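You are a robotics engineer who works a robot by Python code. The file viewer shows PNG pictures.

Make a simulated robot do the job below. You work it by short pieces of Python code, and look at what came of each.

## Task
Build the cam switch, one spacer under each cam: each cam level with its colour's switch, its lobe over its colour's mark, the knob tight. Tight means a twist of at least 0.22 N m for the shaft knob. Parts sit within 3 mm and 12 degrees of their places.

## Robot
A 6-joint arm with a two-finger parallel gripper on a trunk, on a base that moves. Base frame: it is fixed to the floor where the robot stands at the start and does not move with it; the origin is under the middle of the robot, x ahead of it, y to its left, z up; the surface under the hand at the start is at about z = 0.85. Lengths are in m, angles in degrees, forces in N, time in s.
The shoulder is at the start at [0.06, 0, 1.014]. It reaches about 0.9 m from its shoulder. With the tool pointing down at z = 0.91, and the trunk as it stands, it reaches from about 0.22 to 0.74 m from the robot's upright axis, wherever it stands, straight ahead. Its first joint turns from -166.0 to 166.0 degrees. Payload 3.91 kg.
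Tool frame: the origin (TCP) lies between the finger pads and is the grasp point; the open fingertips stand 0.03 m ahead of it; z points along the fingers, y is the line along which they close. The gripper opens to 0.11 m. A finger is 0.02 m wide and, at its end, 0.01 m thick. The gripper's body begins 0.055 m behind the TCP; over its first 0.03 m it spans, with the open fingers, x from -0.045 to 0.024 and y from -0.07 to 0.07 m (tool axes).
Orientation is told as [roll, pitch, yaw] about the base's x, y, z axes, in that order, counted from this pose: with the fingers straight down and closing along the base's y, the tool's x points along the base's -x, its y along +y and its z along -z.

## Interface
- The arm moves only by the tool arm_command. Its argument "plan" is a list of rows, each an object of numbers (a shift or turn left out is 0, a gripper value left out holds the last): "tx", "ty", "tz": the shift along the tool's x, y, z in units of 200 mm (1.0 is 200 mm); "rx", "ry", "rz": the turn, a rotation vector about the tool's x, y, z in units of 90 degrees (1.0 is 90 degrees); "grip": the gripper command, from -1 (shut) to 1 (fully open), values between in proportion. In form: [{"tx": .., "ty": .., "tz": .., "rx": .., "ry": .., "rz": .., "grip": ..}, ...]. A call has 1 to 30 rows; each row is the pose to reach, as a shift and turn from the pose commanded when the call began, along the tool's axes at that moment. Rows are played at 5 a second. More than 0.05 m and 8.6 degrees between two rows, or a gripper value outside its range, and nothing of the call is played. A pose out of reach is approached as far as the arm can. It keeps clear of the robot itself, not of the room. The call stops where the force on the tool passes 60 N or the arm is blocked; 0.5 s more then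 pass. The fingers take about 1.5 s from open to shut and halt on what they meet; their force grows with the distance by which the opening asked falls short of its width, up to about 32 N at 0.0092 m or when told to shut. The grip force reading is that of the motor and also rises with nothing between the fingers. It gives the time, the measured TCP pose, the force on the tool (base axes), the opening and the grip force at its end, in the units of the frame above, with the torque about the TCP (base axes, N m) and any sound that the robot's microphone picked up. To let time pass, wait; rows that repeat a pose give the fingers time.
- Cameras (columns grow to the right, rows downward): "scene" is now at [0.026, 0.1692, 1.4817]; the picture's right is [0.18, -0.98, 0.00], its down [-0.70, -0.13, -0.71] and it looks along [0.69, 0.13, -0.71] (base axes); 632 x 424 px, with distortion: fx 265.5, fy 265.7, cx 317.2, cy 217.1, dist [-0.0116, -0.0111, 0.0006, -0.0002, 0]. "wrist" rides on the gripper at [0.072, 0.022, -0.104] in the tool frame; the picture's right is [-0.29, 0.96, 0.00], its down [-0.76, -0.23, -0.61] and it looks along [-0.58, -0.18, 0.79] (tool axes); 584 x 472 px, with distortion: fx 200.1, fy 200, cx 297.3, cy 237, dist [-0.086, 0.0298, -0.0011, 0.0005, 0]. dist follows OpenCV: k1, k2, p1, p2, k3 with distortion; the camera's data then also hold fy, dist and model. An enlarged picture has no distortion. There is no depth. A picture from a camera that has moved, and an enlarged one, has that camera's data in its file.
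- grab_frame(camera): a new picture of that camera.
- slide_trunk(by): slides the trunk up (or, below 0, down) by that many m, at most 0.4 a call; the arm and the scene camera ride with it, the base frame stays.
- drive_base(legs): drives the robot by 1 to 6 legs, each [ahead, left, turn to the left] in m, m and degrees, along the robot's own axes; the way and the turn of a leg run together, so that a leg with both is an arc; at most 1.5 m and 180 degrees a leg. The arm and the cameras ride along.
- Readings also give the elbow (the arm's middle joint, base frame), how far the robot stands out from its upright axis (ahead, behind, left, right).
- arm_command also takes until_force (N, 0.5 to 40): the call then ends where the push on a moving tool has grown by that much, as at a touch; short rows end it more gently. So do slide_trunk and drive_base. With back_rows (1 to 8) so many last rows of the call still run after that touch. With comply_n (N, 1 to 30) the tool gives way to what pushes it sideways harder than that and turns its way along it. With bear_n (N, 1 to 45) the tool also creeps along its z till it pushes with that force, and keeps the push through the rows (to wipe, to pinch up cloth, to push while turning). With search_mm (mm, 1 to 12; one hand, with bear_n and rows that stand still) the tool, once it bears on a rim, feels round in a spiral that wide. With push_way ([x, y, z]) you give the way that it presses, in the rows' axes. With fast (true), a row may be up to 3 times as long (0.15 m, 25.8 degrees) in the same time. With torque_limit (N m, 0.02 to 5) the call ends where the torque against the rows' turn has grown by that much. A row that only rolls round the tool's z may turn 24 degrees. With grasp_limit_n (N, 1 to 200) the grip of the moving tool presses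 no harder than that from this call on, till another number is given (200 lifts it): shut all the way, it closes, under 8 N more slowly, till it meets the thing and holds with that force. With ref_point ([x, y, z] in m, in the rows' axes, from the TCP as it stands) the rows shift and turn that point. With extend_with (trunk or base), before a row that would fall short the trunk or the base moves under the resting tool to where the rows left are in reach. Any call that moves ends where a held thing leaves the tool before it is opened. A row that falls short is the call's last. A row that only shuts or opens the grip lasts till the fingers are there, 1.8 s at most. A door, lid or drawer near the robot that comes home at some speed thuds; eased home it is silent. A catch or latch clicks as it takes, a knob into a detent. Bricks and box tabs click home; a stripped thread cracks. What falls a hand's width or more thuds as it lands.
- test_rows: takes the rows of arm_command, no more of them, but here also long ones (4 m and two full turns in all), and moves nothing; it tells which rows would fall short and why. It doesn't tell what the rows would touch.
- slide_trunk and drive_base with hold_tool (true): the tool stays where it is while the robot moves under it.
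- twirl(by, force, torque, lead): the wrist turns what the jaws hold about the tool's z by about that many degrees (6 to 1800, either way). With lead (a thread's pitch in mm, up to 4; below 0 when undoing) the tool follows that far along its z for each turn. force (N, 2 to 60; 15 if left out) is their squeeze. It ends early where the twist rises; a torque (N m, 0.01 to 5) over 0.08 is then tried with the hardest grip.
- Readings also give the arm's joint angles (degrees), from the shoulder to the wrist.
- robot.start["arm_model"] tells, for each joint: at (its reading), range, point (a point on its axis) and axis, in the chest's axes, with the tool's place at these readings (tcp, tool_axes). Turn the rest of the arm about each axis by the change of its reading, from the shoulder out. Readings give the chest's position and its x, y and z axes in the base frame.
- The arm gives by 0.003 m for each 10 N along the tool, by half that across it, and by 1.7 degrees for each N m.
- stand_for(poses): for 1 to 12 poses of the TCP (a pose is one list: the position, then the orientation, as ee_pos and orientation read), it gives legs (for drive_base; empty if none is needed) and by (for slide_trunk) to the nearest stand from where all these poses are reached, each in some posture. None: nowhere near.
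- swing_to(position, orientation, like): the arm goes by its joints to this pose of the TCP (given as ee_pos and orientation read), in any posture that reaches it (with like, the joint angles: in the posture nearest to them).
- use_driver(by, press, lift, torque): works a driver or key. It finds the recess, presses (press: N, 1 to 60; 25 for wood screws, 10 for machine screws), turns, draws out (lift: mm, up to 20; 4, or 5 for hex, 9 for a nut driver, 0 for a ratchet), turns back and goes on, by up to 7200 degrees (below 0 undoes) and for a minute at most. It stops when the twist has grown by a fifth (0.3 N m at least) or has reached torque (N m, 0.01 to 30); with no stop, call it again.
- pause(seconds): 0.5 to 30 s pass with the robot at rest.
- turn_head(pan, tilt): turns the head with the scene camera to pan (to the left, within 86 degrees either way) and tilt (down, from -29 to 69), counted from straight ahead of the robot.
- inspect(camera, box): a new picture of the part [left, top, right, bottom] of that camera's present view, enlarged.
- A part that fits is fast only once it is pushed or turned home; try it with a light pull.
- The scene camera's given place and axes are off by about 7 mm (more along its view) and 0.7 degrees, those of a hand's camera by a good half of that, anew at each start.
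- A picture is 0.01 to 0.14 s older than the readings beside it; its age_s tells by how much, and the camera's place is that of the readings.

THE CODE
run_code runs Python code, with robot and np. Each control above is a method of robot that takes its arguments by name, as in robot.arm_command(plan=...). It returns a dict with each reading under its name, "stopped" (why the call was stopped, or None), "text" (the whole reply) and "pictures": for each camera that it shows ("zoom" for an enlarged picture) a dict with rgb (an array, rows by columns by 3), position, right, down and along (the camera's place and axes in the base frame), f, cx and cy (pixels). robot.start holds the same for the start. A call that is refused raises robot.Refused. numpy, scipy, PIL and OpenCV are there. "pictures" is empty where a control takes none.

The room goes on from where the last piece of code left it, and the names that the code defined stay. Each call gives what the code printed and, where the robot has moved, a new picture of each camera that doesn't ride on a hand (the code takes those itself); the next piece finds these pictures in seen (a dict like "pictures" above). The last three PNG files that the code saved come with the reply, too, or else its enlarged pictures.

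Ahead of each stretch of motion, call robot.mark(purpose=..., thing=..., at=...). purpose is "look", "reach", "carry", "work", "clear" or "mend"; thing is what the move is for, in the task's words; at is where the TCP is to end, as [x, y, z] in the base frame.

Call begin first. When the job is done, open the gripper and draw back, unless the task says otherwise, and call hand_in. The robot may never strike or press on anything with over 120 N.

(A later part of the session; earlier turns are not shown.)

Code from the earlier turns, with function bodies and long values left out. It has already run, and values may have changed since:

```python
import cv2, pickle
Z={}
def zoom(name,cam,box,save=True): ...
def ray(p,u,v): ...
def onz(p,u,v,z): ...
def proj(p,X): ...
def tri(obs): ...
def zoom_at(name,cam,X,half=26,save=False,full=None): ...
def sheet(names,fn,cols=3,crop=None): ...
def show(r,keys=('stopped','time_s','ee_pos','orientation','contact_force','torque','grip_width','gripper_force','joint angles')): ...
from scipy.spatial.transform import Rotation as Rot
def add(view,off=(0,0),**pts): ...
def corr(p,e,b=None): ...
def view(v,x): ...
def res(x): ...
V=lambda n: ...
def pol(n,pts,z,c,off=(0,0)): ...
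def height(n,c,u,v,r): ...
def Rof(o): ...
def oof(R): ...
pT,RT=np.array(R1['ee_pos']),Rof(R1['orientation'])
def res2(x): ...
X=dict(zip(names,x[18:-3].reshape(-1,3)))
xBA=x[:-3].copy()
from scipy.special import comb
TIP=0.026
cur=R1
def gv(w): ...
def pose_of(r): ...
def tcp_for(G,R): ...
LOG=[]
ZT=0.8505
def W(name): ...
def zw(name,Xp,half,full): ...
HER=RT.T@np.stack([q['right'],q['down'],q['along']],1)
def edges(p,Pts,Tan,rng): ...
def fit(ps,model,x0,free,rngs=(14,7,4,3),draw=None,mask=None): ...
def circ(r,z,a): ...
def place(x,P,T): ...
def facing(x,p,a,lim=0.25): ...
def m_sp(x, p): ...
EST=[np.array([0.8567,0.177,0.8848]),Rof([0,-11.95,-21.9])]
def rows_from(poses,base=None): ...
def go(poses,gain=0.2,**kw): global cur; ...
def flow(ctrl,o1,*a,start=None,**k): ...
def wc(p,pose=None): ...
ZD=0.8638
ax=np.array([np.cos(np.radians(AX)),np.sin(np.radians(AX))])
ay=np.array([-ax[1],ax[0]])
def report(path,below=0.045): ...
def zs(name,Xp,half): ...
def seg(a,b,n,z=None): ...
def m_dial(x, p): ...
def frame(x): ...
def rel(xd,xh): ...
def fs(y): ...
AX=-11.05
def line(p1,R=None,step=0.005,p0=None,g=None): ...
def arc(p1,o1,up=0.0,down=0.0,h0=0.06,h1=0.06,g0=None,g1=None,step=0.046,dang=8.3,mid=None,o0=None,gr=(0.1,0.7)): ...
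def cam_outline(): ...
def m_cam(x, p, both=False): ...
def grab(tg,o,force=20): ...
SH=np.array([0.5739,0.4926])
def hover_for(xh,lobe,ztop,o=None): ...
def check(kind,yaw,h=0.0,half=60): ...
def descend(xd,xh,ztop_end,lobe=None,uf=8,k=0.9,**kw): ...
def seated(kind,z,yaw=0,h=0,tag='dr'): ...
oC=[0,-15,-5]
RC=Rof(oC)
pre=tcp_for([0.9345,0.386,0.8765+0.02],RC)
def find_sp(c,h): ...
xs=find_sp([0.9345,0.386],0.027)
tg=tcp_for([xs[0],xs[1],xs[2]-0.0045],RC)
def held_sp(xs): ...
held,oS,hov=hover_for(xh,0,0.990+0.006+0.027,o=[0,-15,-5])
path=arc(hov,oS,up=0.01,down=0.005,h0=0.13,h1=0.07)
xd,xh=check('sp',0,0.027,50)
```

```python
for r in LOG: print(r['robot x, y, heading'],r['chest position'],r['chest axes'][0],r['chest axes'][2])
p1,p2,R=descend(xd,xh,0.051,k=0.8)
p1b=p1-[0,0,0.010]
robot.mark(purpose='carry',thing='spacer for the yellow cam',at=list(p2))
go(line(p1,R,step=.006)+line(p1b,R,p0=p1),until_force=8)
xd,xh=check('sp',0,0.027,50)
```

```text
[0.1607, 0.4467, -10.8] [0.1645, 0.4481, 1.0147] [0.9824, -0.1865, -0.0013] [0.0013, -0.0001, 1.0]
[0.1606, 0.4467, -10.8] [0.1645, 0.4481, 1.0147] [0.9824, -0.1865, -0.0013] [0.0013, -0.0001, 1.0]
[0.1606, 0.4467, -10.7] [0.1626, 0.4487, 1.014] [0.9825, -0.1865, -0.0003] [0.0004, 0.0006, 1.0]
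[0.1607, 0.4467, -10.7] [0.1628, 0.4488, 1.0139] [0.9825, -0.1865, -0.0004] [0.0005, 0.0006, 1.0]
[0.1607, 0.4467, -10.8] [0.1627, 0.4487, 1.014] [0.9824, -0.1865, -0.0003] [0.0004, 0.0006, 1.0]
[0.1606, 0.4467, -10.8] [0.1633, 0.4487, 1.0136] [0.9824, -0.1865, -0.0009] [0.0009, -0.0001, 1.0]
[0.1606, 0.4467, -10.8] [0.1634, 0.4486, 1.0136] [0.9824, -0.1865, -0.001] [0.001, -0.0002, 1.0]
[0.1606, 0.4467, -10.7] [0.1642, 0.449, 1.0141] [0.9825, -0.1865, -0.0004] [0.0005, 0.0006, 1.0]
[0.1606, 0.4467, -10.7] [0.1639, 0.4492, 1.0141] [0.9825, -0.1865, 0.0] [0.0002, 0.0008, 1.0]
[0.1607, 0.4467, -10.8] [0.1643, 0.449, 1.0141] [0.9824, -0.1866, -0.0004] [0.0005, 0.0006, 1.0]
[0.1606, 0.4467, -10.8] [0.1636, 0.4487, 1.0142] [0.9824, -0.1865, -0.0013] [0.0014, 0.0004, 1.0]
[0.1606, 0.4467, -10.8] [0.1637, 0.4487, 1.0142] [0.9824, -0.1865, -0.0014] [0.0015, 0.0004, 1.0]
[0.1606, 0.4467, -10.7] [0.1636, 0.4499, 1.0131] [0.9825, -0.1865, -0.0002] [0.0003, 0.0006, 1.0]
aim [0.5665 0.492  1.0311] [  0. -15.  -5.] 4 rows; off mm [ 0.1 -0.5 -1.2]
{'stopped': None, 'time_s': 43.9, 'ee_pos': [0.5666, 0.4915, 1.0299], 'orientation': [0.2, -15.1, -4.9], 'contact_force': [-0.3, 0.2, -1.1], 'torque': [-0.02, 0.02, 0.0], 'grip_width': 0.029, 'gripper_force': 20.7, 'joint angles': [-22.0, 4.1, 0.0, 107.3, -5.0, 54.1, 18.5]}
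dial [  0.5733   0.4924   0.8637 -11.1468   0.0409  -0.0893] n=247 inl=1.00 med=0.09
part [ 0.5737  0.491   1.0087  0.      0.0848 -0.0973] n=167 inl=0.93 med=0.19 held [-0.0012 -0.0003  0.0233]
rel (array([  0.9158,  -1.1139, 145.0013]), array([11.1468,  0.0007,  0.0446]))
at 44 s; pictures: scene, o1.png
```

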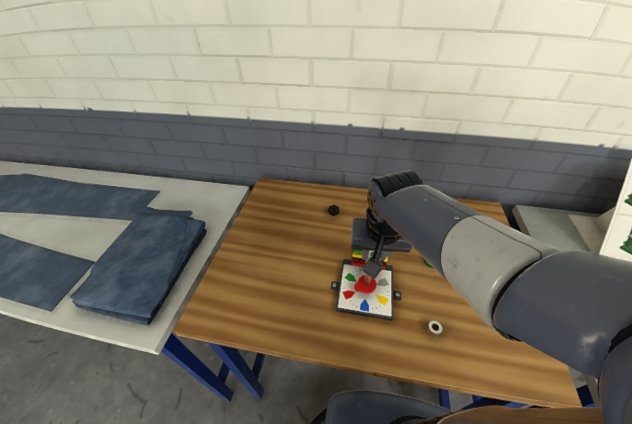

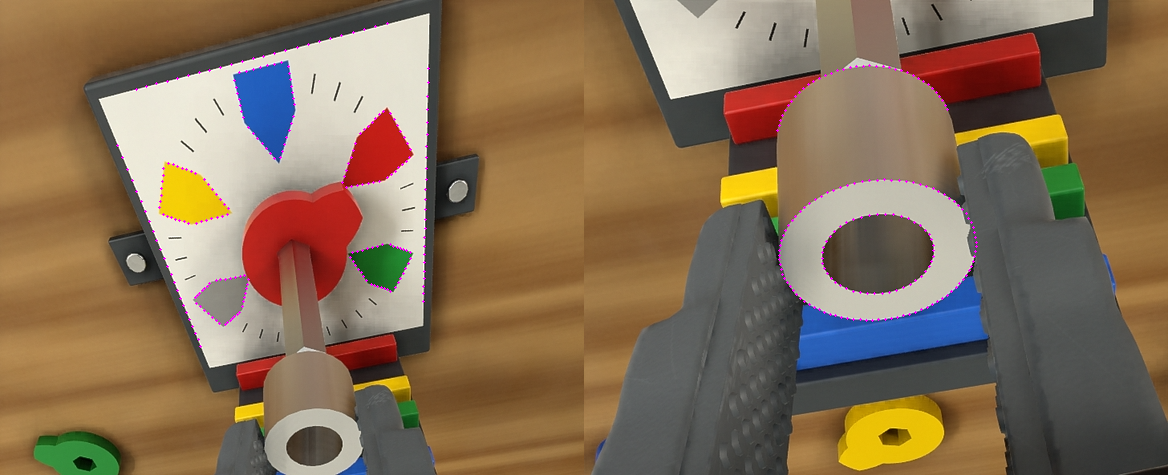

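```python
p1,p2,R=descend(xd,xh,0.0512,k=0.85)
go(line(p1,R,step=.006)+line(p2,R,p0=p1),until_force=7)
xd,xh=check('sp',0,0.027,50)
```

```text
aim [0.566  0.4931 0.9371] [  0.1 -15.   -5. ] 19 rows; off mm [ 0.7 -0.6  1. ]
{'stopped': None, 'time_s': 48.1, 'ee_pos': [0.5667, 0.4925, 0.9381], 'orientation': [0.2, -15.0, -4.9], 'contact_force': [-0.6, 2.1, -1.0], 'torque': [-0.01, 0.06, -0.01], 'grip_width': 0.029, 'gripper_force': 20.9, 'joint angles': [-22.0, 14.1, 0.0, 115.8, -6.8, 35.7, 21.2]}
dial [  0.5726   0.4925   0.8631 -11.1637   0.0353  -0.1258] n=231 inl=0.97 med=0.11
part [ 0.5733  0.4921  0.9151  0.      0.0764 -0.1833] n=133 inl=0.94 med=0.22 held [-0.0012 -0.0003  0.0233]
rel (array([ 0.889 , -0.1767, 52.013 ]), array([11.1637, -0.0484,  0.0515]))
at 48 s; pictures: scene, o1.png
```

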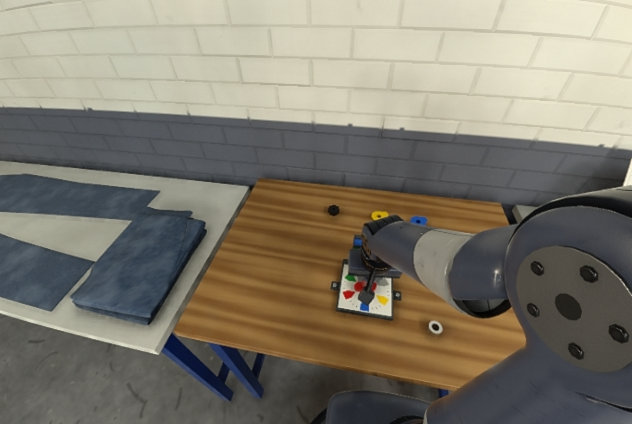

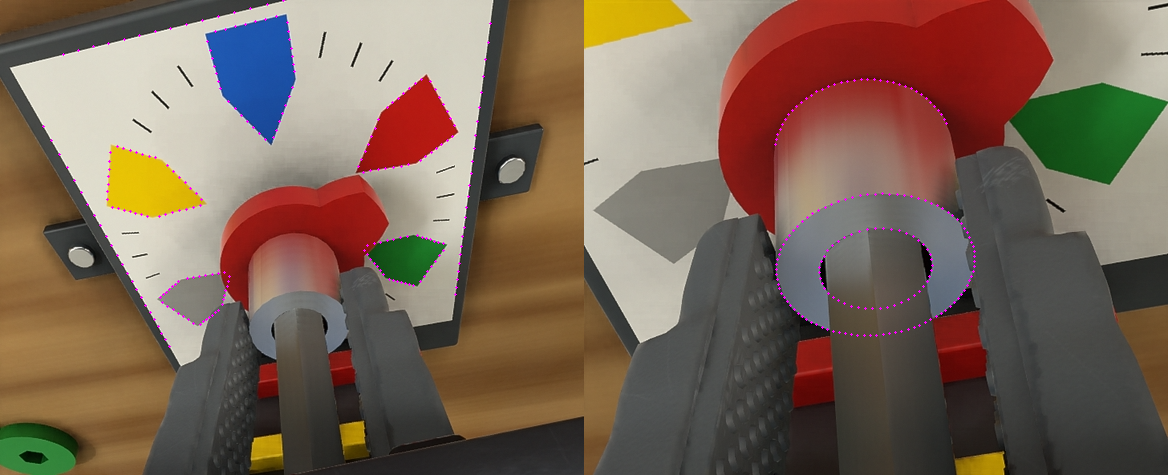

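```python
robot.mark(purpose='clear',thing='spacer for the yellow cam',at=list(EST[0]))
go([(EST[0],EST[1],gv(.044))])
seated('sp',0.051,h=0.027,tag='dr2')
oY=[0,0,88]
pre=np.r_[X['yellow'][:2],0.9125]
path=arc(pre,oY,up=0.085,down=0.005,h0=0.08,h1=0.11,g0=gv(.044),g1=gv(.068))
report(path,0.03); t=robot.test_rows(plan=rows_from(path))['text']; print(t)
def find_cam(c,lobe):
    f=W('j_full'); zw('j_cam',np.r_[c[:2],0.859],55,f); p=wc(Z['j_cam'])
    xc,info=fit(p,m_cam,np.r_[c[:2],0.859,lobe,0,0,.0085,0],[0,1],rngs=(18,10))
    xc,info=fit(p,m_cam,xc,[0,1,2,3],rngs=(6,4,3),draw='dr'); print(xc,info); return xc
if t.startswith('every'):
    robot.mark(purpose='reach',thing='yellow cam',at=list(pre-[0,0,.031]))
    go(path)
    xc=find_cam(X['yellow'],-65); zs('j_s',np.r_[SH,0.91],45)
    sheet(['dr2','j_full','dr','j_s'],'o1.png',2)
```

```text
aim [0.5661 0.493  0.9373] [  0.1 -15.   -5. ] 1 rows; off mm [ 2.5 -0.6 -0.3]
{'stopped': None, 'time_s': 48.7, 'ee_pos': [0.5686, 0.4924, 0.937], 'orientation': [0.2, -15.0, -4.9], 'contact_force': [-0.7, 1.1, 0.9], 'torque': [0.02, 0.0, 0.02], 'grip_width': 0.0441, 'gripper_force': 0.1, 'joint angles': [-22.0, 14.2, 0.0, 115.8, -6.9, 35.7, 21.1]}
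seated (array([ 0.8862, -0.0662, 51.5579]), array([11.1419,  0.1079, -0.0773])) n=226 inl=0.98 med=0.11 n=138 inl=0.96 med=0.32
  n 0.001 t -0.000 z 0.928 yaw -5 -0.2
  n 0.001 t -0.000 z 0.972 yaw -5 -0.2
  n 0.009 t -0.001 z 1.014 yaw -4 -0.2
  n 0.045 t -0.003 z 1.026 yaw 2 -0.18
  n 0.073 t -0.005 z 1.026 yaw 10 -0.13
  n 0.096 t -0.007 z 1.023 yaw 17 -0.07
  n 0.117 t -0.009 z 1.018 yaw 25 -0.0
  n 0.136 t -0.010 z 1.012 yaw 33 0.06
  n 0.154 t -0.012 z 1.006 yaw 41 0.12
  n 0.172 t -0.014 z 0.999 yaw 48 0.17
  n 0.190 t -0.016 z 0.990 yaw 56 0.21
  n 0.209 t -0.018 z 0.979 yaw 64 0.23
  n 0.228 t -0.021 z 0.966 yaw 71 0.24
  n 0.249 t -0.023 z 0.948 yaw 79 0.24
  n 0.271 t -0.026 z 0.920 yaw 86 0.24
  n 0.279 t -0.027 z 0.893 yaw 88 0.24
  n 0.279 t -0.027 z 0.882 yaw 88 0.24
every row is in reach
aim [0.8427 0.4133 0.9125] [ 0.  0. 88.] 17 rows; off mm [-0.6 -0.   1.9]
{'stopped': None, 'time_s': 53.3, 'ee_pos': [0.8421, 0.4133, 0.9144], 'orientation': [-0.1, -0.1, 87.9], 'contact_force': [-0.5, 0.2, 1.0], 'torque': [-0.01, 0.0, 0.02], 'grip_width': 0.0678, 'gripper_force': 0.0, 'joint angles': [-8.4, 59.5, 0.0, 43.6, 0.1, 76.7, -90.3]}
[  0.8431   0.4133   0.8583 -64.3128   0.       0.       0.0085   0.    ] n=151 inl=0.99 med=0.12
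at 53 s; pictures: scene, o1.png
```

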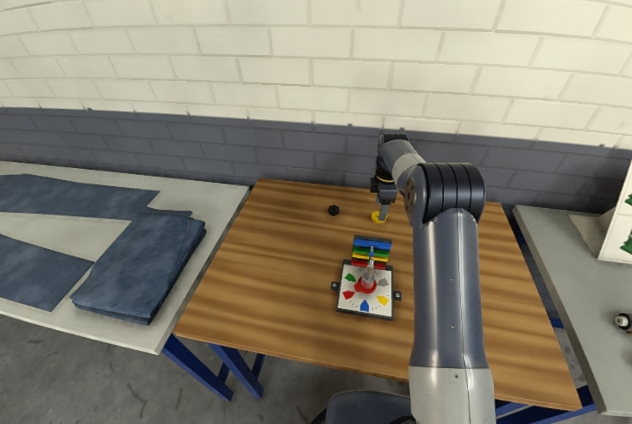

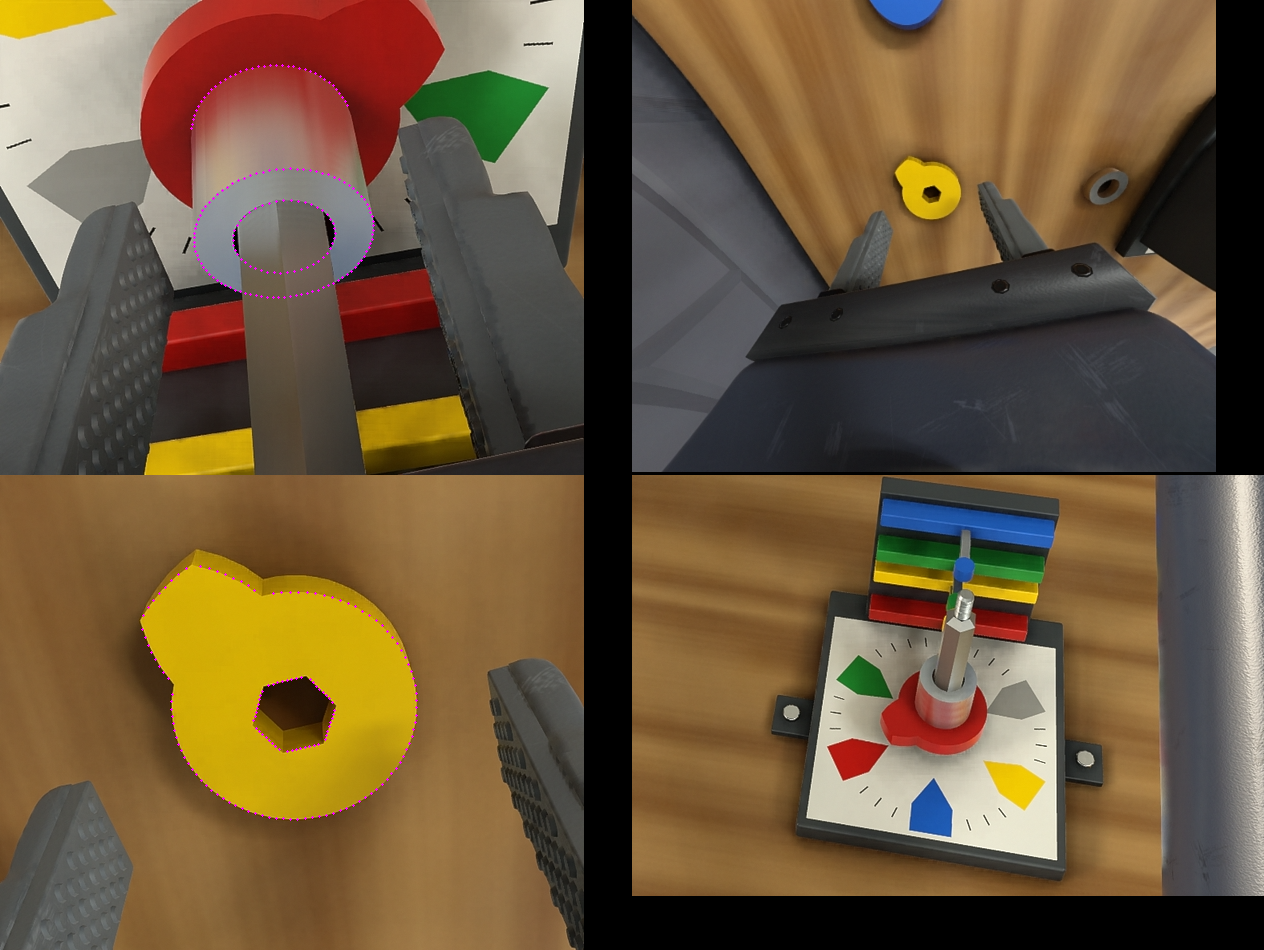

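```python
def arc(p1,o1,up=0.0,down=0.0,h0=0.06,h1=0.06,g0=None,g1=None,step=0.047,dang=8.4,mid=None,o0=None,gr=(0.1,0.7)):
    p0=EST[0].copy(); o0=oof(EST[1]) if o0 is None else np.array(o0,float); p1=np.array(p1,float); ez=np.array([0,0,1.])
    a=p0+up*ez; b=p1+down*ez
    C=np.array([a,a+h0*ez]+([] if mid is None else [np.array(m) for m in mid])+[b+h1*ez,b]); n=len(C)-1; s=np.linspace(0,1,4001)
    B=sum(comb(n,i)*(s**i*(1-s)**(n-i))[:,None]*C[i] for i in range(n+1))
    Lb=np.r_[0,np.cumsum(np.linalg.norm(np.diff(B,axis=0),axis=1))]; lb=Lb/Lb[-1]
    P=np.vstack([np.linspace(p0,a,400,endpoint=False),B,np.linspace(b,p1,401)[1:]]); l=np.r_[np.zeros(400),lb,np.ones(400)]
    sm=lambda a,b:(lambda u:u*u*(3-2*u))(np.clip((l-a)/(b-a),0,1))
    O=o0+(0.5*sm(0,1)+0.5*np.clip((l-.04)/.92,0,1))[:,None]*(np.array(o1,float)-o0)
    RR=Rot.from_euler('xyz',O,degrees=True); da=np.degrees((RR[:-1].inv()*RR[1:]).magnitude())
    T=np.r_[0,np.cumsum(((np.linalg.norm(np.diff(P,axis=0),axis=1)/step)**4+(da/dang)**4)**.25)]
    N=int(np.ceil(T[-1]+2.3)); v=np.ones(N); v[0]=.45; v[-3:]=[.75,.4,.12]
    out=[]
    for t in np.cumsum(v)/v.sum()*T[-1]:
        i=min(np.searchsorted(T,t-1e-12),len(T)-1)
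        out.append((P[i],Rof(O[i]),None if g1 is None else float(g0+(g1-g0)*sm(*gr)[i])))
    out[-1]=(p1,Rof(o1),g1); return out
def held_cam(xc):
    P,R=EST; f=W('e_full'); zw('e_c',P+R@[0.0,0,TIP],60,f)
    xh,info=fit(wc(Z['e_c']),m_cam,xc,[0,1,2,3],rngs=(14,8)); xh,info=fit(wc(Z['e_c']),m_cam,xh,[0,1,2,3,4,5],rngs=(5,3),draw='dr3'); print(xh,info,R.T@(xh[:3]-P)); return xh
SH=np.array([0.5735,0.4925])
tg=np.r_[xc[:2],0.8812]
robot.mark(purpose='reach',thing='yellow cam',at=list(tg))
grab(tg,oY); xh=held_cam(xc)
assert 0.045<cur['grip_width']<0.049 and np.abs(xh[4:6]).max()<2
held,oS,hov=hover_for(xh,AX+240,1.005); print(oS)
path=arc(hov,oS,up=0.015,down=0.005,h0=0.15,h1=0.07); report(path,0.031)
robot.mark(purpose='carry',thing='yellow cam',at=list(hov))
go(path)
xd,xh=check('cam',AX+240)
```

```text
aim [0.8431 0.4133 0.8812] [ 0.  0. 88.] 6 rows; off mm [-0.6 -0.5  1.3]
{'stopped': None, 'time_s': 55.6, 'ee_pos': [0.8425, 0.4128, 0.8825], 'orientation': [0.2, 0.0, 87.8], 'contact_force': [-0.1, -0.1, 1.1], 'torque': [0.0, -0.03, -0.03], 'grip_width': 0.0473, 'gripper_force': 18.6, 'joint angles': [-8.4, 61.9, 0.0, 44.7, 0.0, 73.5, -90.2]}
[  0.8433   0.414    0.8591 -64.3754   0.3138   0.0385   0.0085   0.    ] n=147 inl=0.94 med=0.13 [-0.0008 -0.0003  0.0223]
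[0, 0, np.float64(21.285393254269863)]
  n 0.280 t -0.026 z 0.871 yaw 88 None
  n 0.270 t -0.026 z 0.912 yaw 83 None
  n 0.250 t -0.024 z 0.944 yaw 77 None
  n 0.225 t -0.021 z 0.969 yaw 70 None
  n 0.198 t -0.019 z 0.989 yaw 62 None
  n 0.169 t -0.016 z 1.004 yaw 55 None
  n 0.139 t -0.013 z 1.016 yaw 47 None
  n 0.107 t -0.010 z 1.025 yaw 40 None
  n 0.072 t -0.007 z 1.031 yaw 33 None
  n 0.034 t -0.003 z 1.030 yaw 26 None
  n 0.006 t -0.001 z 1.018 yaw 22 None
  n -0.001 t -0.000 z 1.002 yaw 21 None
  n -0.001 t -0.000 z 0.996 yaw 21 None
aim [0.5726 0.4925 1.0273] [ 0.   0.  21.3] 13 rows; off mm [-0.4  0.9 -0.7]
{'stopped': None, 'time_s': 58.5, 'ee_pos': [0.5722, 0.4934, 1.0266], 'orientation': [-0.1, 0.1, 21.4], 'contact_force': [-0.2, 0.5, 0.2], 'torque': [-0.01, -0.01, -0.01], 'grip_width': 0.047, 'gripper_force': 18.3, 'joint angles': [-19.6, 12.5, 0.0, 97.6, -0.1, 69.9, -12.5]}
dial [  0.5737   0.4934   0.8639 -11.162    0.2309  -0.1924] n=228 inl=0.96 med=0.08
part [  0.5735   0.4927   1.0047 229.026    0.069   -0.4655] n=150 inl=0.93 med=0.12 held [-0.001  -0.0003  0.0224]
rel (array([  0.3135,  -0.028 , 140.8565]), array([-119.8114,   -0.2993,   -0.106 ]))
at 59 s; pictures: scene, o1.png
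```

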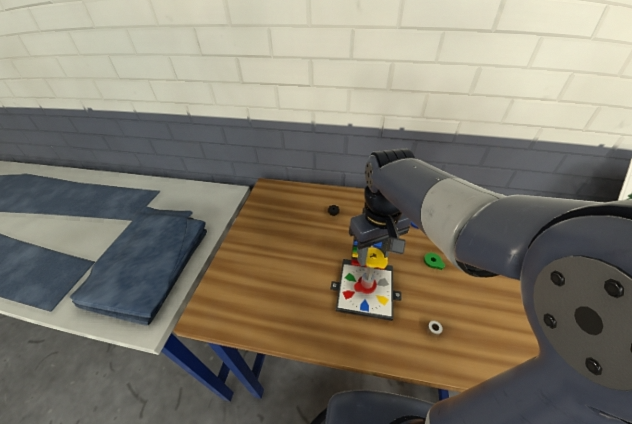

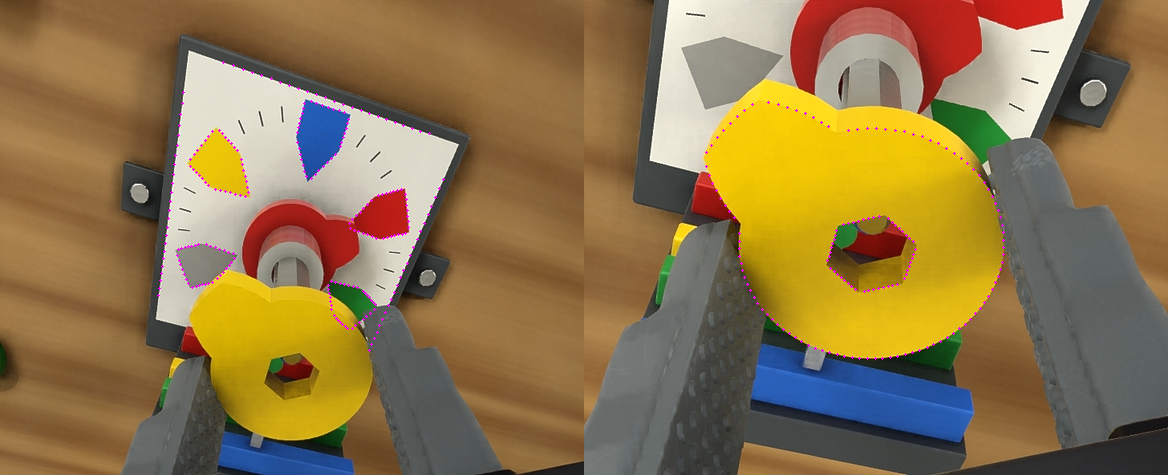

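```python
p1,p2,R=descend(xd,xh,0.0603,240,k=0.5); p2[:2]-=0.0004*ax
robot.mark(purpose='carry',thing='yellow cam',at=list(p2))
go(line(p1,R,step=.006)+line(p2,R,p0=p1),until_force=7)
xd,xh=check('cam',AX+240)
# model of hand-camera housing and of the panel, drawn on scene pictures
def box_edges(C): return [(C[i],C[j]) for i in range(8) for j in range(i+1,8) if bin(i^j).count('1')==1]
HOUS=np.array([np.array([0.069,0.019,-0.098])+HER@[a*.021,b*.021,-c*.023] for a in(-1,1) for b in(-1,1) for c in(0,1)])
BODY=np.array([[a,b,c] for a in(-.045,.024) for b in(-.07,.07) for c in(-.055,-.085)])
PANEL=np.array([np.r_[SH+a*ax+b*ay,c] for a in(.0705,.0805) for b in(-.046,.046) for c in(ZD,.9772)])
def overlay(key,p,boxes):
    im=p['rgb'].copy()
    for C in boxes:
        for a,b in box_edges(C):
            q=proj(p,np.array([a,b])); cv2.line(im,tuple(int(v) for v in q[0]),tuple(int(v) for v in q[1]),(255,0,255),1)
    Z[key]={'rgb':im}
overlay('v1',corr(Z['f_s'],xBA[:6]),[pT+HOUS@RT.T,pT+BODY@RT.T])
zs('k_s',np.r_[SH-0.03*ax,1.0],45)
overlay('v2',corr(Z['k_s'],xBA[:6]),[EST[0]+HOUS@EST[1].T,EST[0]+BODY@EST[1].T])
overlay('v3',view('c_shaft',xBA),[PANEL]); overlay('v4',view('a_shaft',xBA),[PANEL])
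sheet(['v1','v2','v3','v4'],'o2.png',2)
```

```text
aim [0.572  0.4929 0.9466] [-0.   0.  21.1] 17 rows; off mm [-0.1 -1.   1.2]
{'stopped': "stopped in row 17: the force on the tool changed by as much as was asked; the commanded pose now lies on the row's line, as far along as the tool got", 'time_s': 62.7, 'ee_pos': [0.5719, 0.4919, 0.9478], 'orientation': [-0.1, 0.0, 20.9], 'contact_force': [2.1, 1.3, 2.6], 'torque': [0.07, -0.03, 0.03], 'grip_width': 0.047, 'gripper_force': 18.0, 'joint angles': [-19.5, 19.6, 0.0, 104.8, 0.0, 55.5, -12.1]}
time_s: 62.7
ee_pos: [0.5719, 0.4919, 0.9478]
orientation: [-0.1, 0.0, 20.9]
contact_force: [2.1, 1.3, 2.6]
torque: [0.07, -0.03, 0.03]
grip_width: 0.047
gripper_force: 18.0
joint angles: [-19.5, 19.6, 0.0, 104.8, 0.0, 55.5, -12.1]
elbow: [0.3128, 0.4543, 1.369]
joints allow a turn about the tool's z of: [180.0, -160.0]
trunk travel left (down, up): [-0.454, 0.136]
robot x, y, heading: [0.1606, 0.
dial [  0.5733   0.4919   0.8642 -11.1      0.0616  -0.105 ] n=192 inl=0.99 med=0.11
part [  0.5729   0.4919   0.9254 228.5278  -0.1184  -0.3388] n=110 inl=0.83 med=0.23 held [-0.0009 -0.0003  0.0224]
rel (array([-0.3017,  0.0119, 61.2162]), array([-120.3722,   -0.264 ,   -0.1316]))
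at 63 s; pictures: scene, o1.png, o2.png
```

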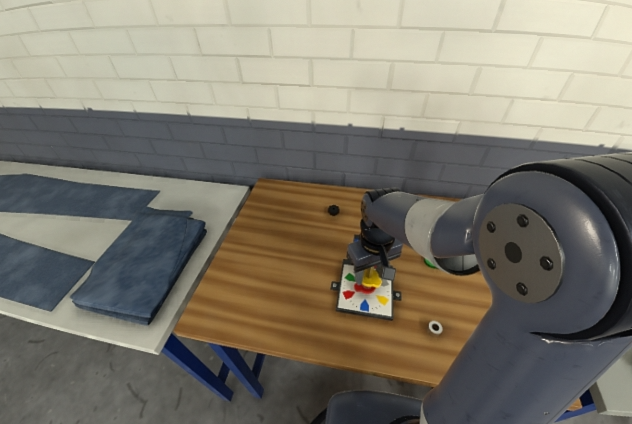

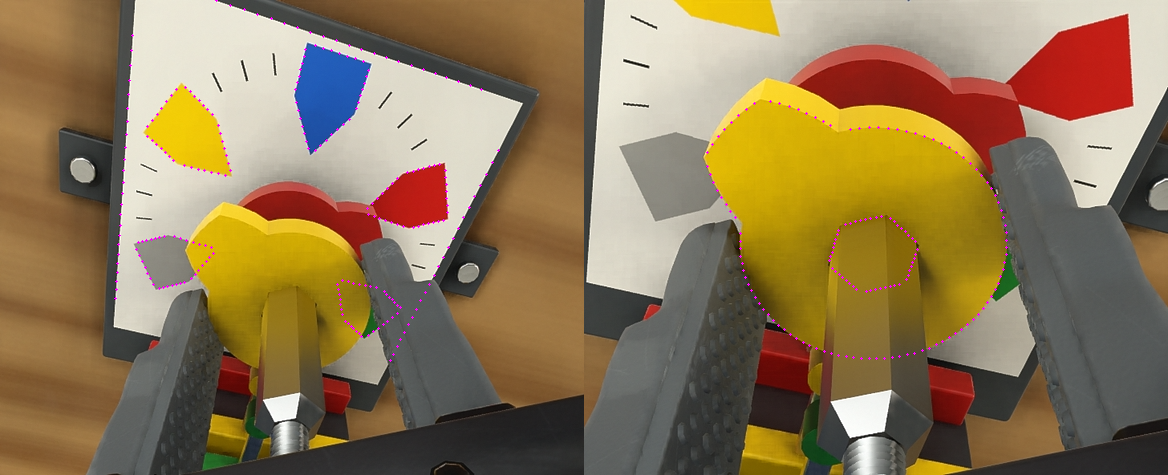

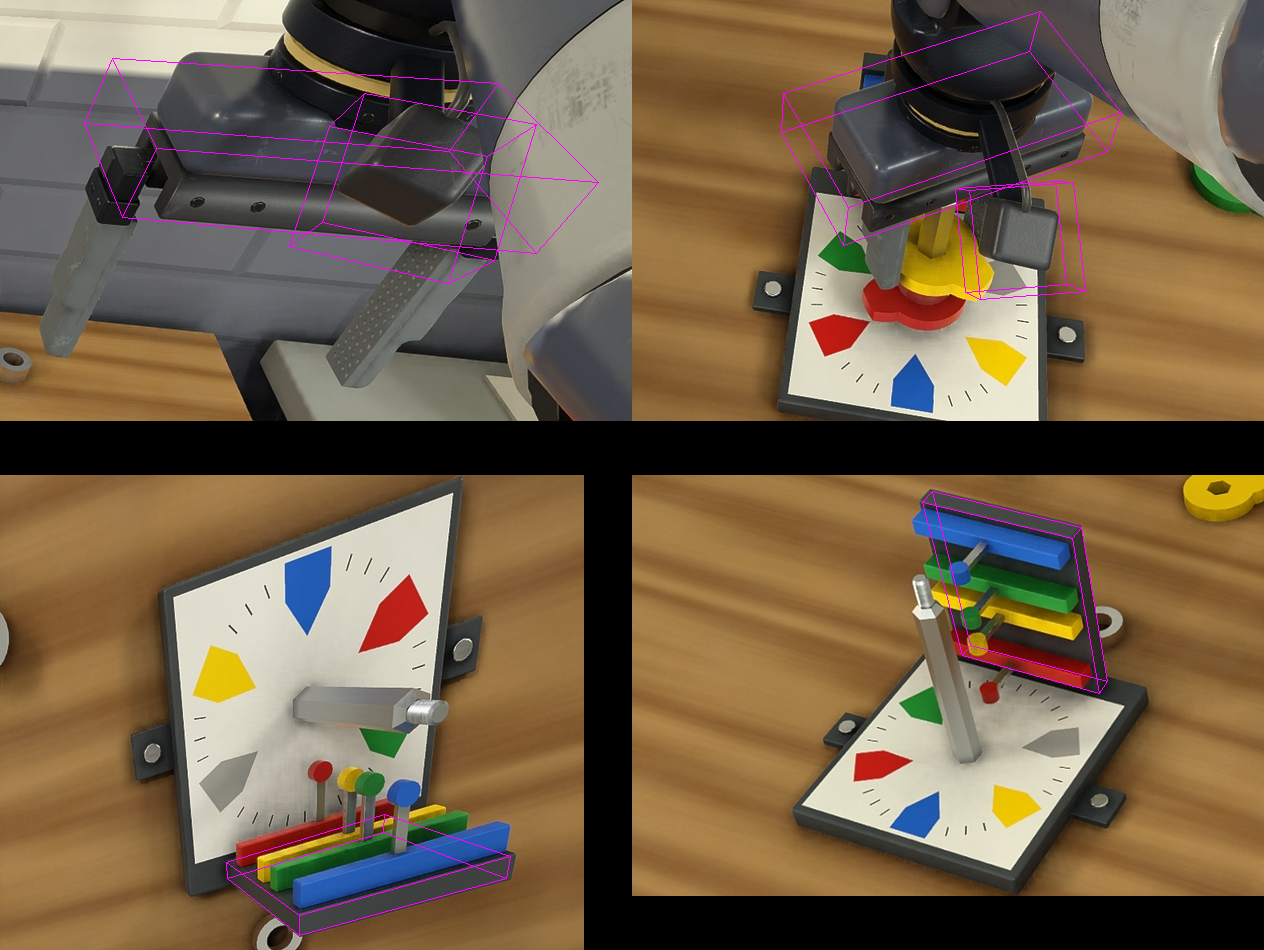

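```python
robot.mark(purpose='clear',thing='yellow cam',at=list(EST[0]))
go([(EST[0],EST[1],gv(.058))],gain=0.5)
seated('cam',0.061,240,tag='dr2')
oB=[0,15,-11]; RB=Rof(oB)
pre=tcp_for(np.r_[X['spB'][:2]-0.003*ax,0.882],RB)
path=arc(pre,oB,up=0.075,down=0.09,h0=0.045,h1=0.07,g0=gv(.058),g1=gv(.05))
report(path,0.03); t=robot.test_rows(plan=rows_from(path))['text']; print(t)
def clear_panel(path):
    m=1
    PT=np.vstack([np.linspace(a,b,12) for C in (HOUS,BODY,np.array([[a,b,c] for a in(-.011,.011) for b in(-.045,.045) for c in(-.055,.032)])) for a,b in box_edges(C)])
    for p,R,g in path:
        Q=p+PT@R.T; n=(Q[:,:2]-SH)@ax; t=(Q[:,:2]-SH)@ay
        d=np.linalg.norm(np.stack([np.maximum(np.abs(n-.0715)-.01,0),np.maximum(np.abs(t)-.046,0),np.maximum(Q[:,2]-.9775,0)],1),axis=1); m=min(m,d.min())
    return round(m,4)
print(clear_panel(path),clear_panel([(pre-[0,0,.025],RB,0)]))
```

```text
aim [0.5719 0.4919 0.9478] [-0.1  0.  20.9] 1 rows; off mm [-0.1 -0.7 -1.2]
{'stopped': None, 'time_s': 63.5, 'ee_pos': [0.5718, 0.4912, 0.9466], 'orientation': [-0.1, 0.0, 20.9], 'contact_force': [-0.4, -0.7, 0.5], 'torque': [0.03, 0.01, 0.02], 'grip_width': 0.0578, 'gripper_force': 0.0, 'joint angles': [-19.5, 19.6, 0.0, 104.9, -0.1, 55.4, -12.1]}
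seated (array([-0.3128,  0.0942, 61.196 ]), array([-120.303 ,    0.1566,   -0.1485])) n=212 inl=0.97 med=0.10 n=111 inl=0.86 med=0.17
  n -0.001 t -0.001 z 0.938 yaw 21 0.05
  n -0.001 t -0.001 z 0.984 yaw 21 0.05
  n 0.017 t -0.003 z 1.016 yaw 17 0.05
  n 0.048 t -0.007 z 1.023 yaw 10 -0.01
  n 0.077 t -0.010 z 1.021 yaw 3 -0.07
  n 0.104 t -0.012 z 1.009 yaw -4 -0.09
  n 0.125 t -0.013 z 0.981 yaw -10 -0.09
  n 0.126 t -0.013 z 0.936 yaw -11 -0.09
  n 0.126 t -0.013 z 0.902 yaw -11 -0.09
  n 0.126 t -0.013 z 0.884 yaw -11 -0.09
  n 0.126 t -0.013 z 0.878 yaw -11 -0.09
every row is in reach
0.0298 0.0074
at 63 s; pictures: scene, 165_zoom.png, 166_zoom.png
```

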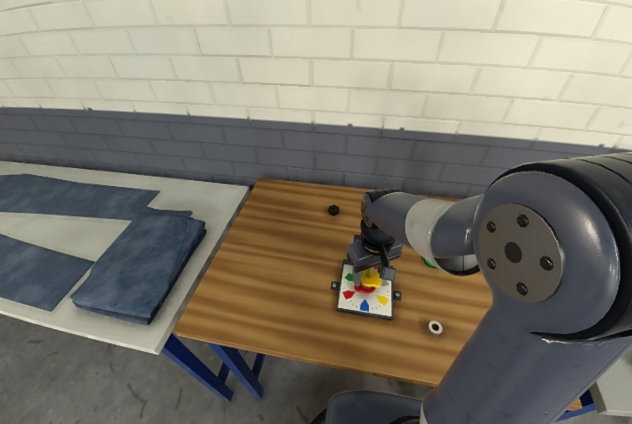

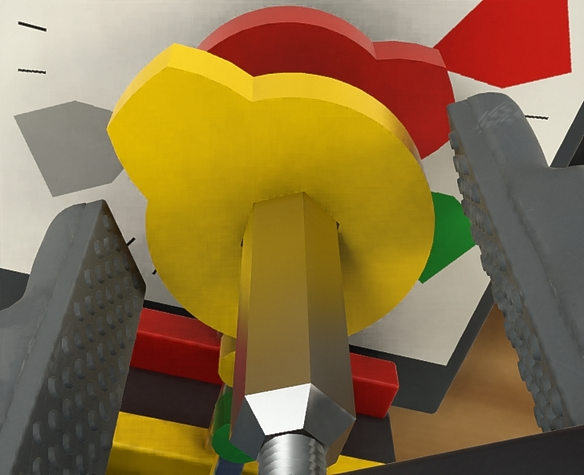

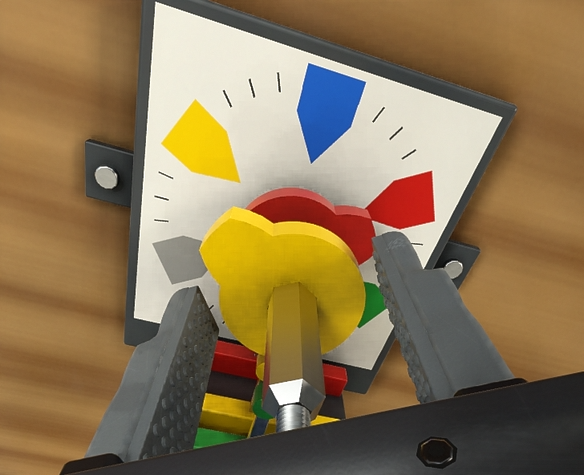

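```python
robot.mark(purpose='reach',thing='spacer for the green cam',at=list(pre-[0,0,.024]))
go(path,gain=0.35)
xs=find_sp(X['spB'],0.009)
print(EST[0],oof(EST[1]))
```

```text
aim [0.7025 0.4539 0.9071] [  0.  15. -11.] 11 rows; off mm [-1.2  0.2 -0.8]
{'stopped': None, 'time_s': 65.9, 'ee_pos': [0.7013, 0.4541, 0.9063], 'orientation': [0.0, 15.0, -10.8], 'contact_force': [-0.8, 0.7, 0.6], 'torque': [0.02, 0.02, 0.01], 'grip_width': 0.0514, 'gripper_force': 0.0, 'joint angles': [-11.4, 46.9, 0.0, 70.1, 3.0, 77.7, 10.4]}
[0.6985 0.4542 0.8588 0.     0.     0.     0.0149 0.0085 0.0089] n=171 inl=0.98 med=0.18
[0.7021 0.4539 0.9068] [ -0.    15.   -10.93]
at 66 s; pictures: scene, o1.png
```

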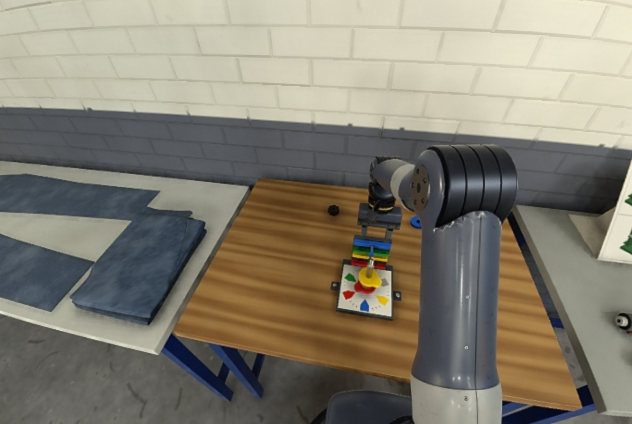

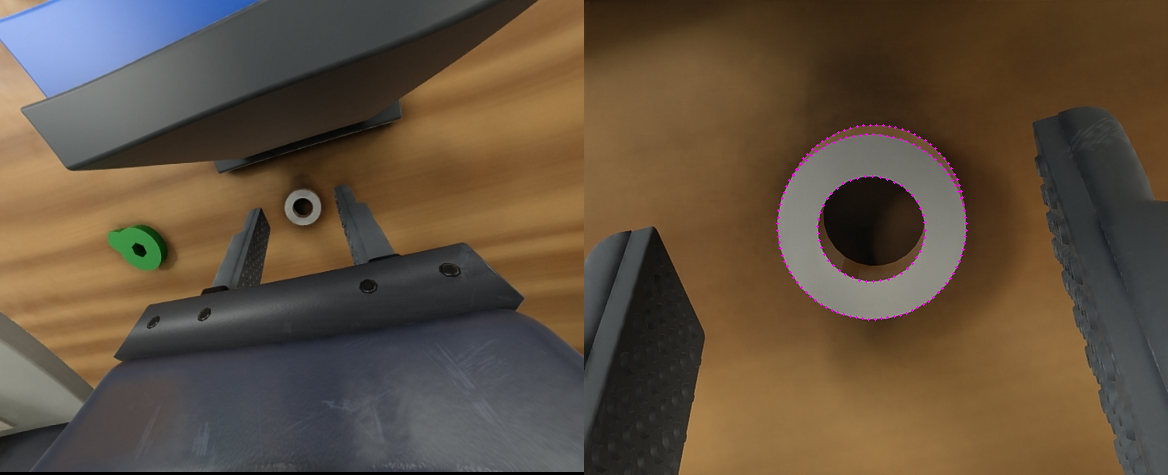

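```python
tg=tcp_for(np.r_[xs[:2]-0.0025*ax,0.8572],RB)
robot.mark(purpose='reach',thing='spacer for the green cam',at=list(tg))
go(line(tg,RB)+[(tg,RB,-1.0)],until_force=6,grasp_limit_n=24)
xh=held_sp(xs)
```

```text
aim [0.7026 0.4534 0.8823] [  0.  15. -11.] 6 rows; off mm [-0.1 -0.1  0.9]
{'stopped': None, 'time_s': 68.7, 'ee_pos': [0.7025, 0.4533, 0.8832], 'orientation': [-0.1, 14.7, -10.8], 'contact_force': [0.0, -1.0, -0.2], 'torque': [0.0, -0.01, 0.02], 'grip_width': 0.0284, 'gripper_force': 22.4, 'joint angles': [-11.5, 49.0, 0.0, 70.9, 3.0, 74.5, 10.4]}
[ 0.6976  0.4541  0.8583  0.      0.2311 -0.049   0.0149  0.0085  0.0089] n=160 inl=0.93 med=0.21 [-0.0014 -0.0003  0.0247]
at 69 s; pictures: scene, o1.png
```

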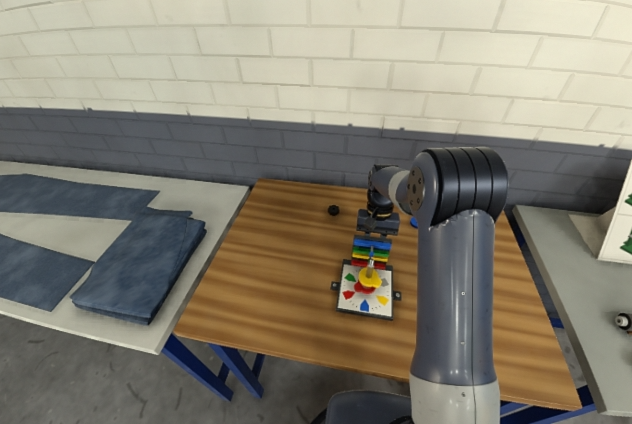

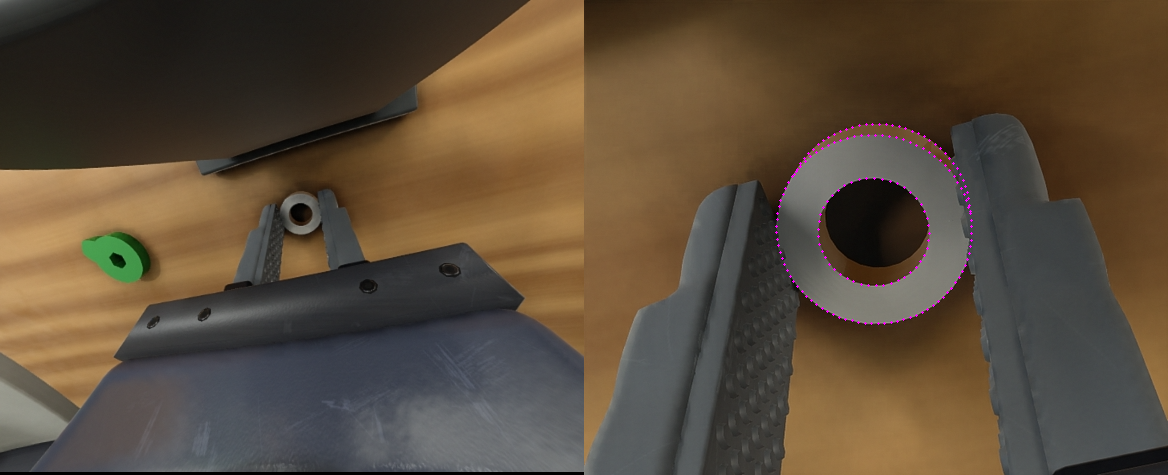

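```python
held,oS,hov=hover_for(xh,0,0.990+0.006+0.009,o=[0,15,-11])
path=arc(hov,oS,up=0.115,down=0.005,h0=0.075,h1=0.04); report(path,0.033); print(clear_panel(path))
t=robot.test_rows(plan=rows_from(path))['text']; print(t); assert t.startswith('every')
robot.mark(purpose='carry',thing='spacer for the green cam',at=list(hov))
go(path)
xd,xh=check('sp',0,0.009,45)
print(clear_panel([(hov-[0,0,.071],Rof(oS),0)]))
```

```text
n 0.126 t -0.014 z 0.870 yaw -11 None
  n 0.126 t -0.014 z 0.914 yaw -11 None
  n 0.126 t -0.014 z 0.958 yaw -11 None
  n 0.114 t -0.013 z 1.000 yaw -11 None
  n 0.078 t -0.009 z 1.023 yaw -11 None
  n 0.035 t -0.004 z 1.028 yaw -11 None
  n 0.005 t -0.001 z 1.017 yaw -11 None
  n -0.003 t 0.000 z 1.003 yaw -11 None
  n -0.003 t 0.000 z 0.997 yaw -11 None
0.0275
every row is in reach
aim [0.5785 0.4918 1.0292] [  0.  15. -11.] 9 rows; off mm [ 1.5  0.7 -0.7]
{'stopped': None, 'time_s': 71.5, 'ee_pos': [0.58, 0.4925, 1.0285], 'orientation': [-0.1, 15.1, -10.8], 'contact_force': [-0.5, -0.3, -0.2], 'torque': [-0.01, 0.03, -0.01], 'grip_width': 0.0284, 'gripper_force': 22.2, 'joint angles': [-16.9, 21.2, 0.0, 87.6, 4.2, 85.5, 16.1]}
dial [  0.5724   0.4927   0.8638 -11.2774   0.1055  -0.257 ] n=211 inl=0.95 med=0.08
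part [ 0.5738  0.4926  1.0049  0.      0.3083 -0.0753] n=147 inl=0.93 med=0.23 held [-0.0014 -0.0003  0.0247]
rel (array([  1.9293,   0.5862, 141.0827]), array([11.2765,  0.2179,  0.1633]))
0.0222
at 72 s; pictures: scene, o1.png
```

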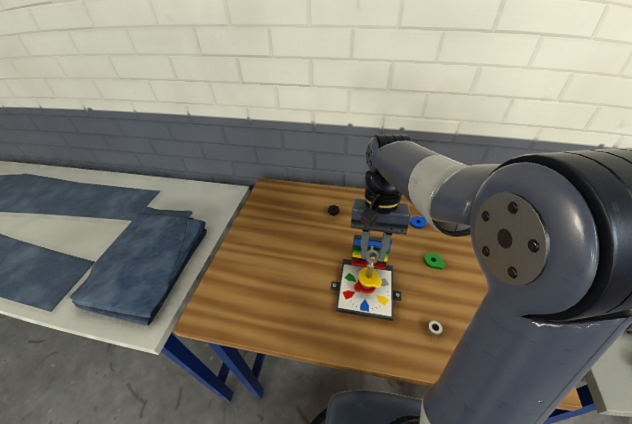

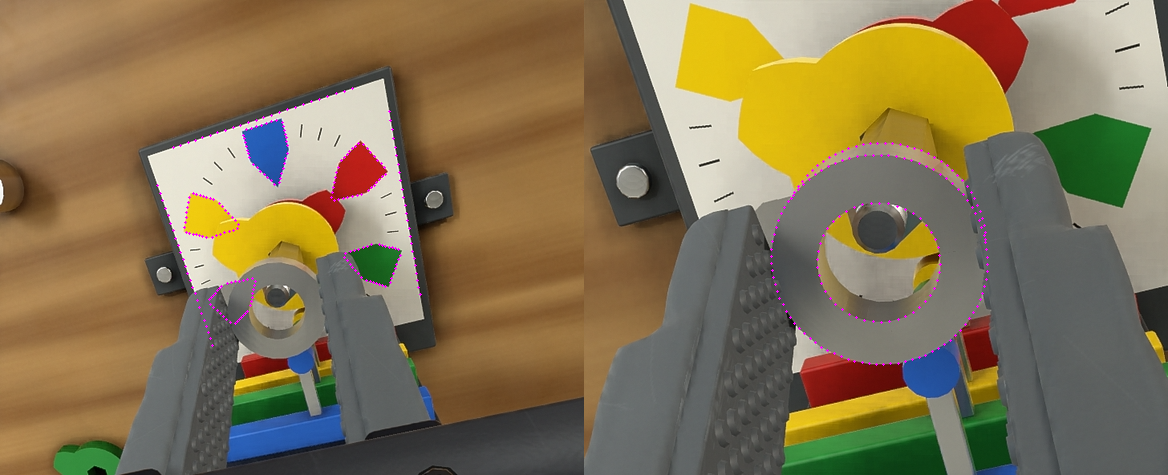

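```python
st=onz(wc(Z['g_p']),294,229,xd[2]+0.1265); d=xh[:2]-st[:2]; print('vs stud',d@ax*1000,d@ay*1000)
p1,p2,R=descend(xd,xh,0.0705,k=0.85)
robot.mark(purpose='carry',thing='spacer for the green cam',at=list(p2))
go(line(p1,R,step=.006)+line(p2,R,p0=p1),until_force=7)
xd,xh=check('sp',0,0.009,45)
```

```text
vs stud 1.2821761297724439 0.6237255487722508
aim [0.5771 0.4919 0.9585] [ -0.  15. -11.] 15 rows; off mm [ 0.9  0.9 -0.3]
{'stopped': None, 'time_s': 75.0, 'ee_pos': [0.578, 0.4928, 0.9582], 'orientation': [-0.1, 15.0, -10.8], 'contact_force': [1.5, -1.6, -0.2], 'torque': [-0.04, 0.01, 0.07], 'grip_width': 0.0284, 'gripper_force': 22.3, 'joint angles': [-17.1, 26.6, 0.0, 93.8, 4.3, 73.9, 15.4]}
dial [  0.5719   0.4922   0.863  -11.2551   0.2351  -0.0996] n=201 inl=0.93 med=0.08
part [ 0.5723  0.4927  0.9343  0.      0.185  -0.122 ] n=117 inl=0.87 med=0.24 held [-0.0013 -0.0003  0.0246]
rel (array([ 0.3094,  0.8998, 71.336 ]), array([11.2552, -0.0317, -0.0448]))
at 75 s; pictures: scene, o1.png
```

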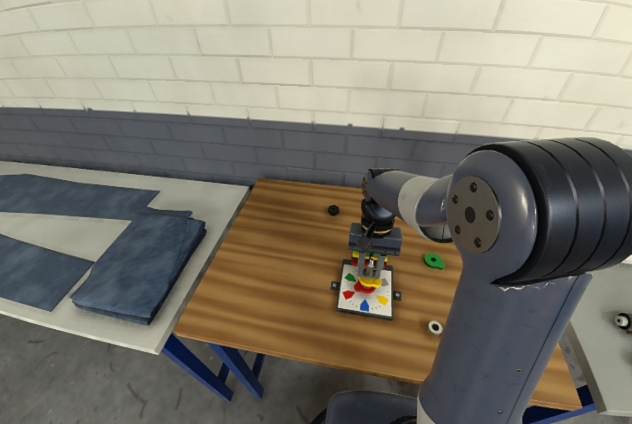

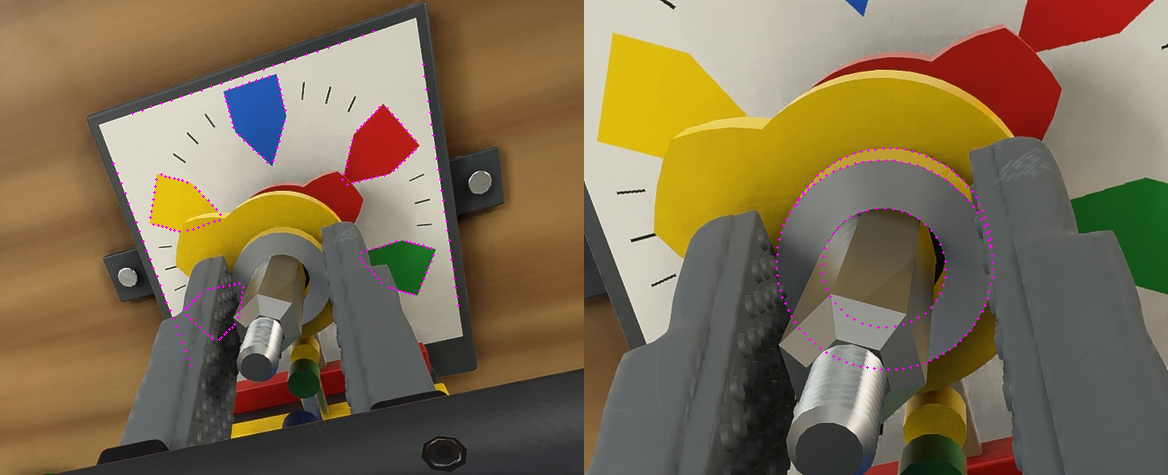

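```python
robot.mark(purpose='clear',thing='spacer for the green cam',at=list(EST[0]))
go([(EST[0],EST[1],gv(.044))])
seated('sp',0.070,h=0.009,tag='dr2')
oG=[0,0,-164.5]
pre=np.r_[X['green'][:2],0.9105]
path=arc(pre,oG,up=0.07,down=0.005,h0=0.04,h1=0.11,g0=gv(.044),g1=gv(.068))
report(path,0.03); t=robot.test_rows(plan=rows_from(path))['text']; print(t,clear_panel(path),len(path))
if t.startswith('every') and clear_panel(path)>0.012:
    robot.mark(purpose='reach',thing='green cam',at=list(pre-[0,0,.029]))
    go(path)
    xc=find_cam(X['green'],-137); zs('j_s',np.r_[SH,0.91],45)
    sheet(['dr2','j_full','dr','j_s'],'o1.png',2)
```

```text
aim [0.5773 0.4921 0.9584] [ -0.   15.  -10.9] 1 rows; off mm [1.5 1.2 1. ]
{'stopped': None, 'time_s': 76.0, 'ee_pos': [0.5788, 0.4933, 0.9594], 'orientation': [-0.2, 15.0, -10.8], 'contact_force': [0.5, 0.8, -0.6], 'torque': [0.0, 0.02, 0.02], 'grip_width': 0.0436, 'gripper_force': 0.0, 'joint angles': [-17.2, 26.6, 0.0, 93.8, 4.3, 74.0, 15.5]}
seated (array([ 0.2304,  0.83  , 70.5894]), array([11.2192, -0.0475, -0.2863])) n=196 inl=0.91 med=0.08 n=140 inl=0.91 med=0.22
  n -0.004 t 0.001 z 0.951 yaw -11 -0.2
  n -0.004 t 0.001 z 0.997 yaw -11 -0.2
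  n 0.008 t -0.015 z 1.013 yaw -17 -0.2
  n 0.018 t -0.029 z 1.014 yaw -25 -0.19
  n 0.028 t -0.041 z 1.013 yaw -33 -0.16
  n 0.036 t -0.052 z 1.011 yaw -42 -0.13
  n 0.044 t -0.063 z 1.008 yaw -50 -0.08
  n 0.052 t -0.073 z 1.005 yaw -58 -0.04
  n 0.060 t -0.082 z 1.001 yaw -66 0.01
  n 0.067 t -0.092 z 0.997 yaw -74 0.05
  n 0.074 t -0.101 z 0.992 yaw -83 0.1
  n 0.081 t -0.111 z 0.987 yaw -91 0.14
  n 0.087 t -0.120 z 0.982 yaw -99 0.17
  n 0.094 t -0.129 z 0.976 yaw -107 0.2
  n 0.100 t -0.138 z 0.969 yaw -116 0.23
  n 0.106 t -0.147 z 0.962 yaw -124 0.24
  n 0.111 t -0.156 z 0.953 yaw -132 0.24
  n 0.117 t -0.164 z 0.943 yaw -140 0.24
  n 0.122 t -0.172 z 0.930 yaw -148 0.24
  n 0.126 t -0.179 z 0.915 yaw -157 0.24
  n 0.128 t -0.183 z 0.901 yaw -163 0.24
  n 0.128 t -0.184 z 0.886 yaw -164 0.24
  n 0.128 t -0.184 z 0.880 yaw -164 0.24
every row is in reach 0.0241 23
aim [0.6645 0.2871 0.9105] [   0.     0.  -164.5] 23 rows; off mm [-0.9 -1.1 -0.4]
{'stopped': None, 'time_s': 81.1, 'ee_pos': [0.6636, 0.286, 0.9101], 'orientation': [-0.1, -0.2, -164.7], 'contact_force': [0.4, 0.0, 0.1], 'torque': [0.01, 0.03, 0.04], 'grip_width': 0.0677, 'gripper_force': 0.1, 'joint angles': [8.2, 37.8, 0.0, 84.3, 0.0, 58.0, 145.7]}
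[   0.6636    0.2883    0.8589 -137.5343    0.        0.        0.0085    0.    ] n=152 inl=0.99 med=0.12
at 81 s; pictures: scene, o1.png
```

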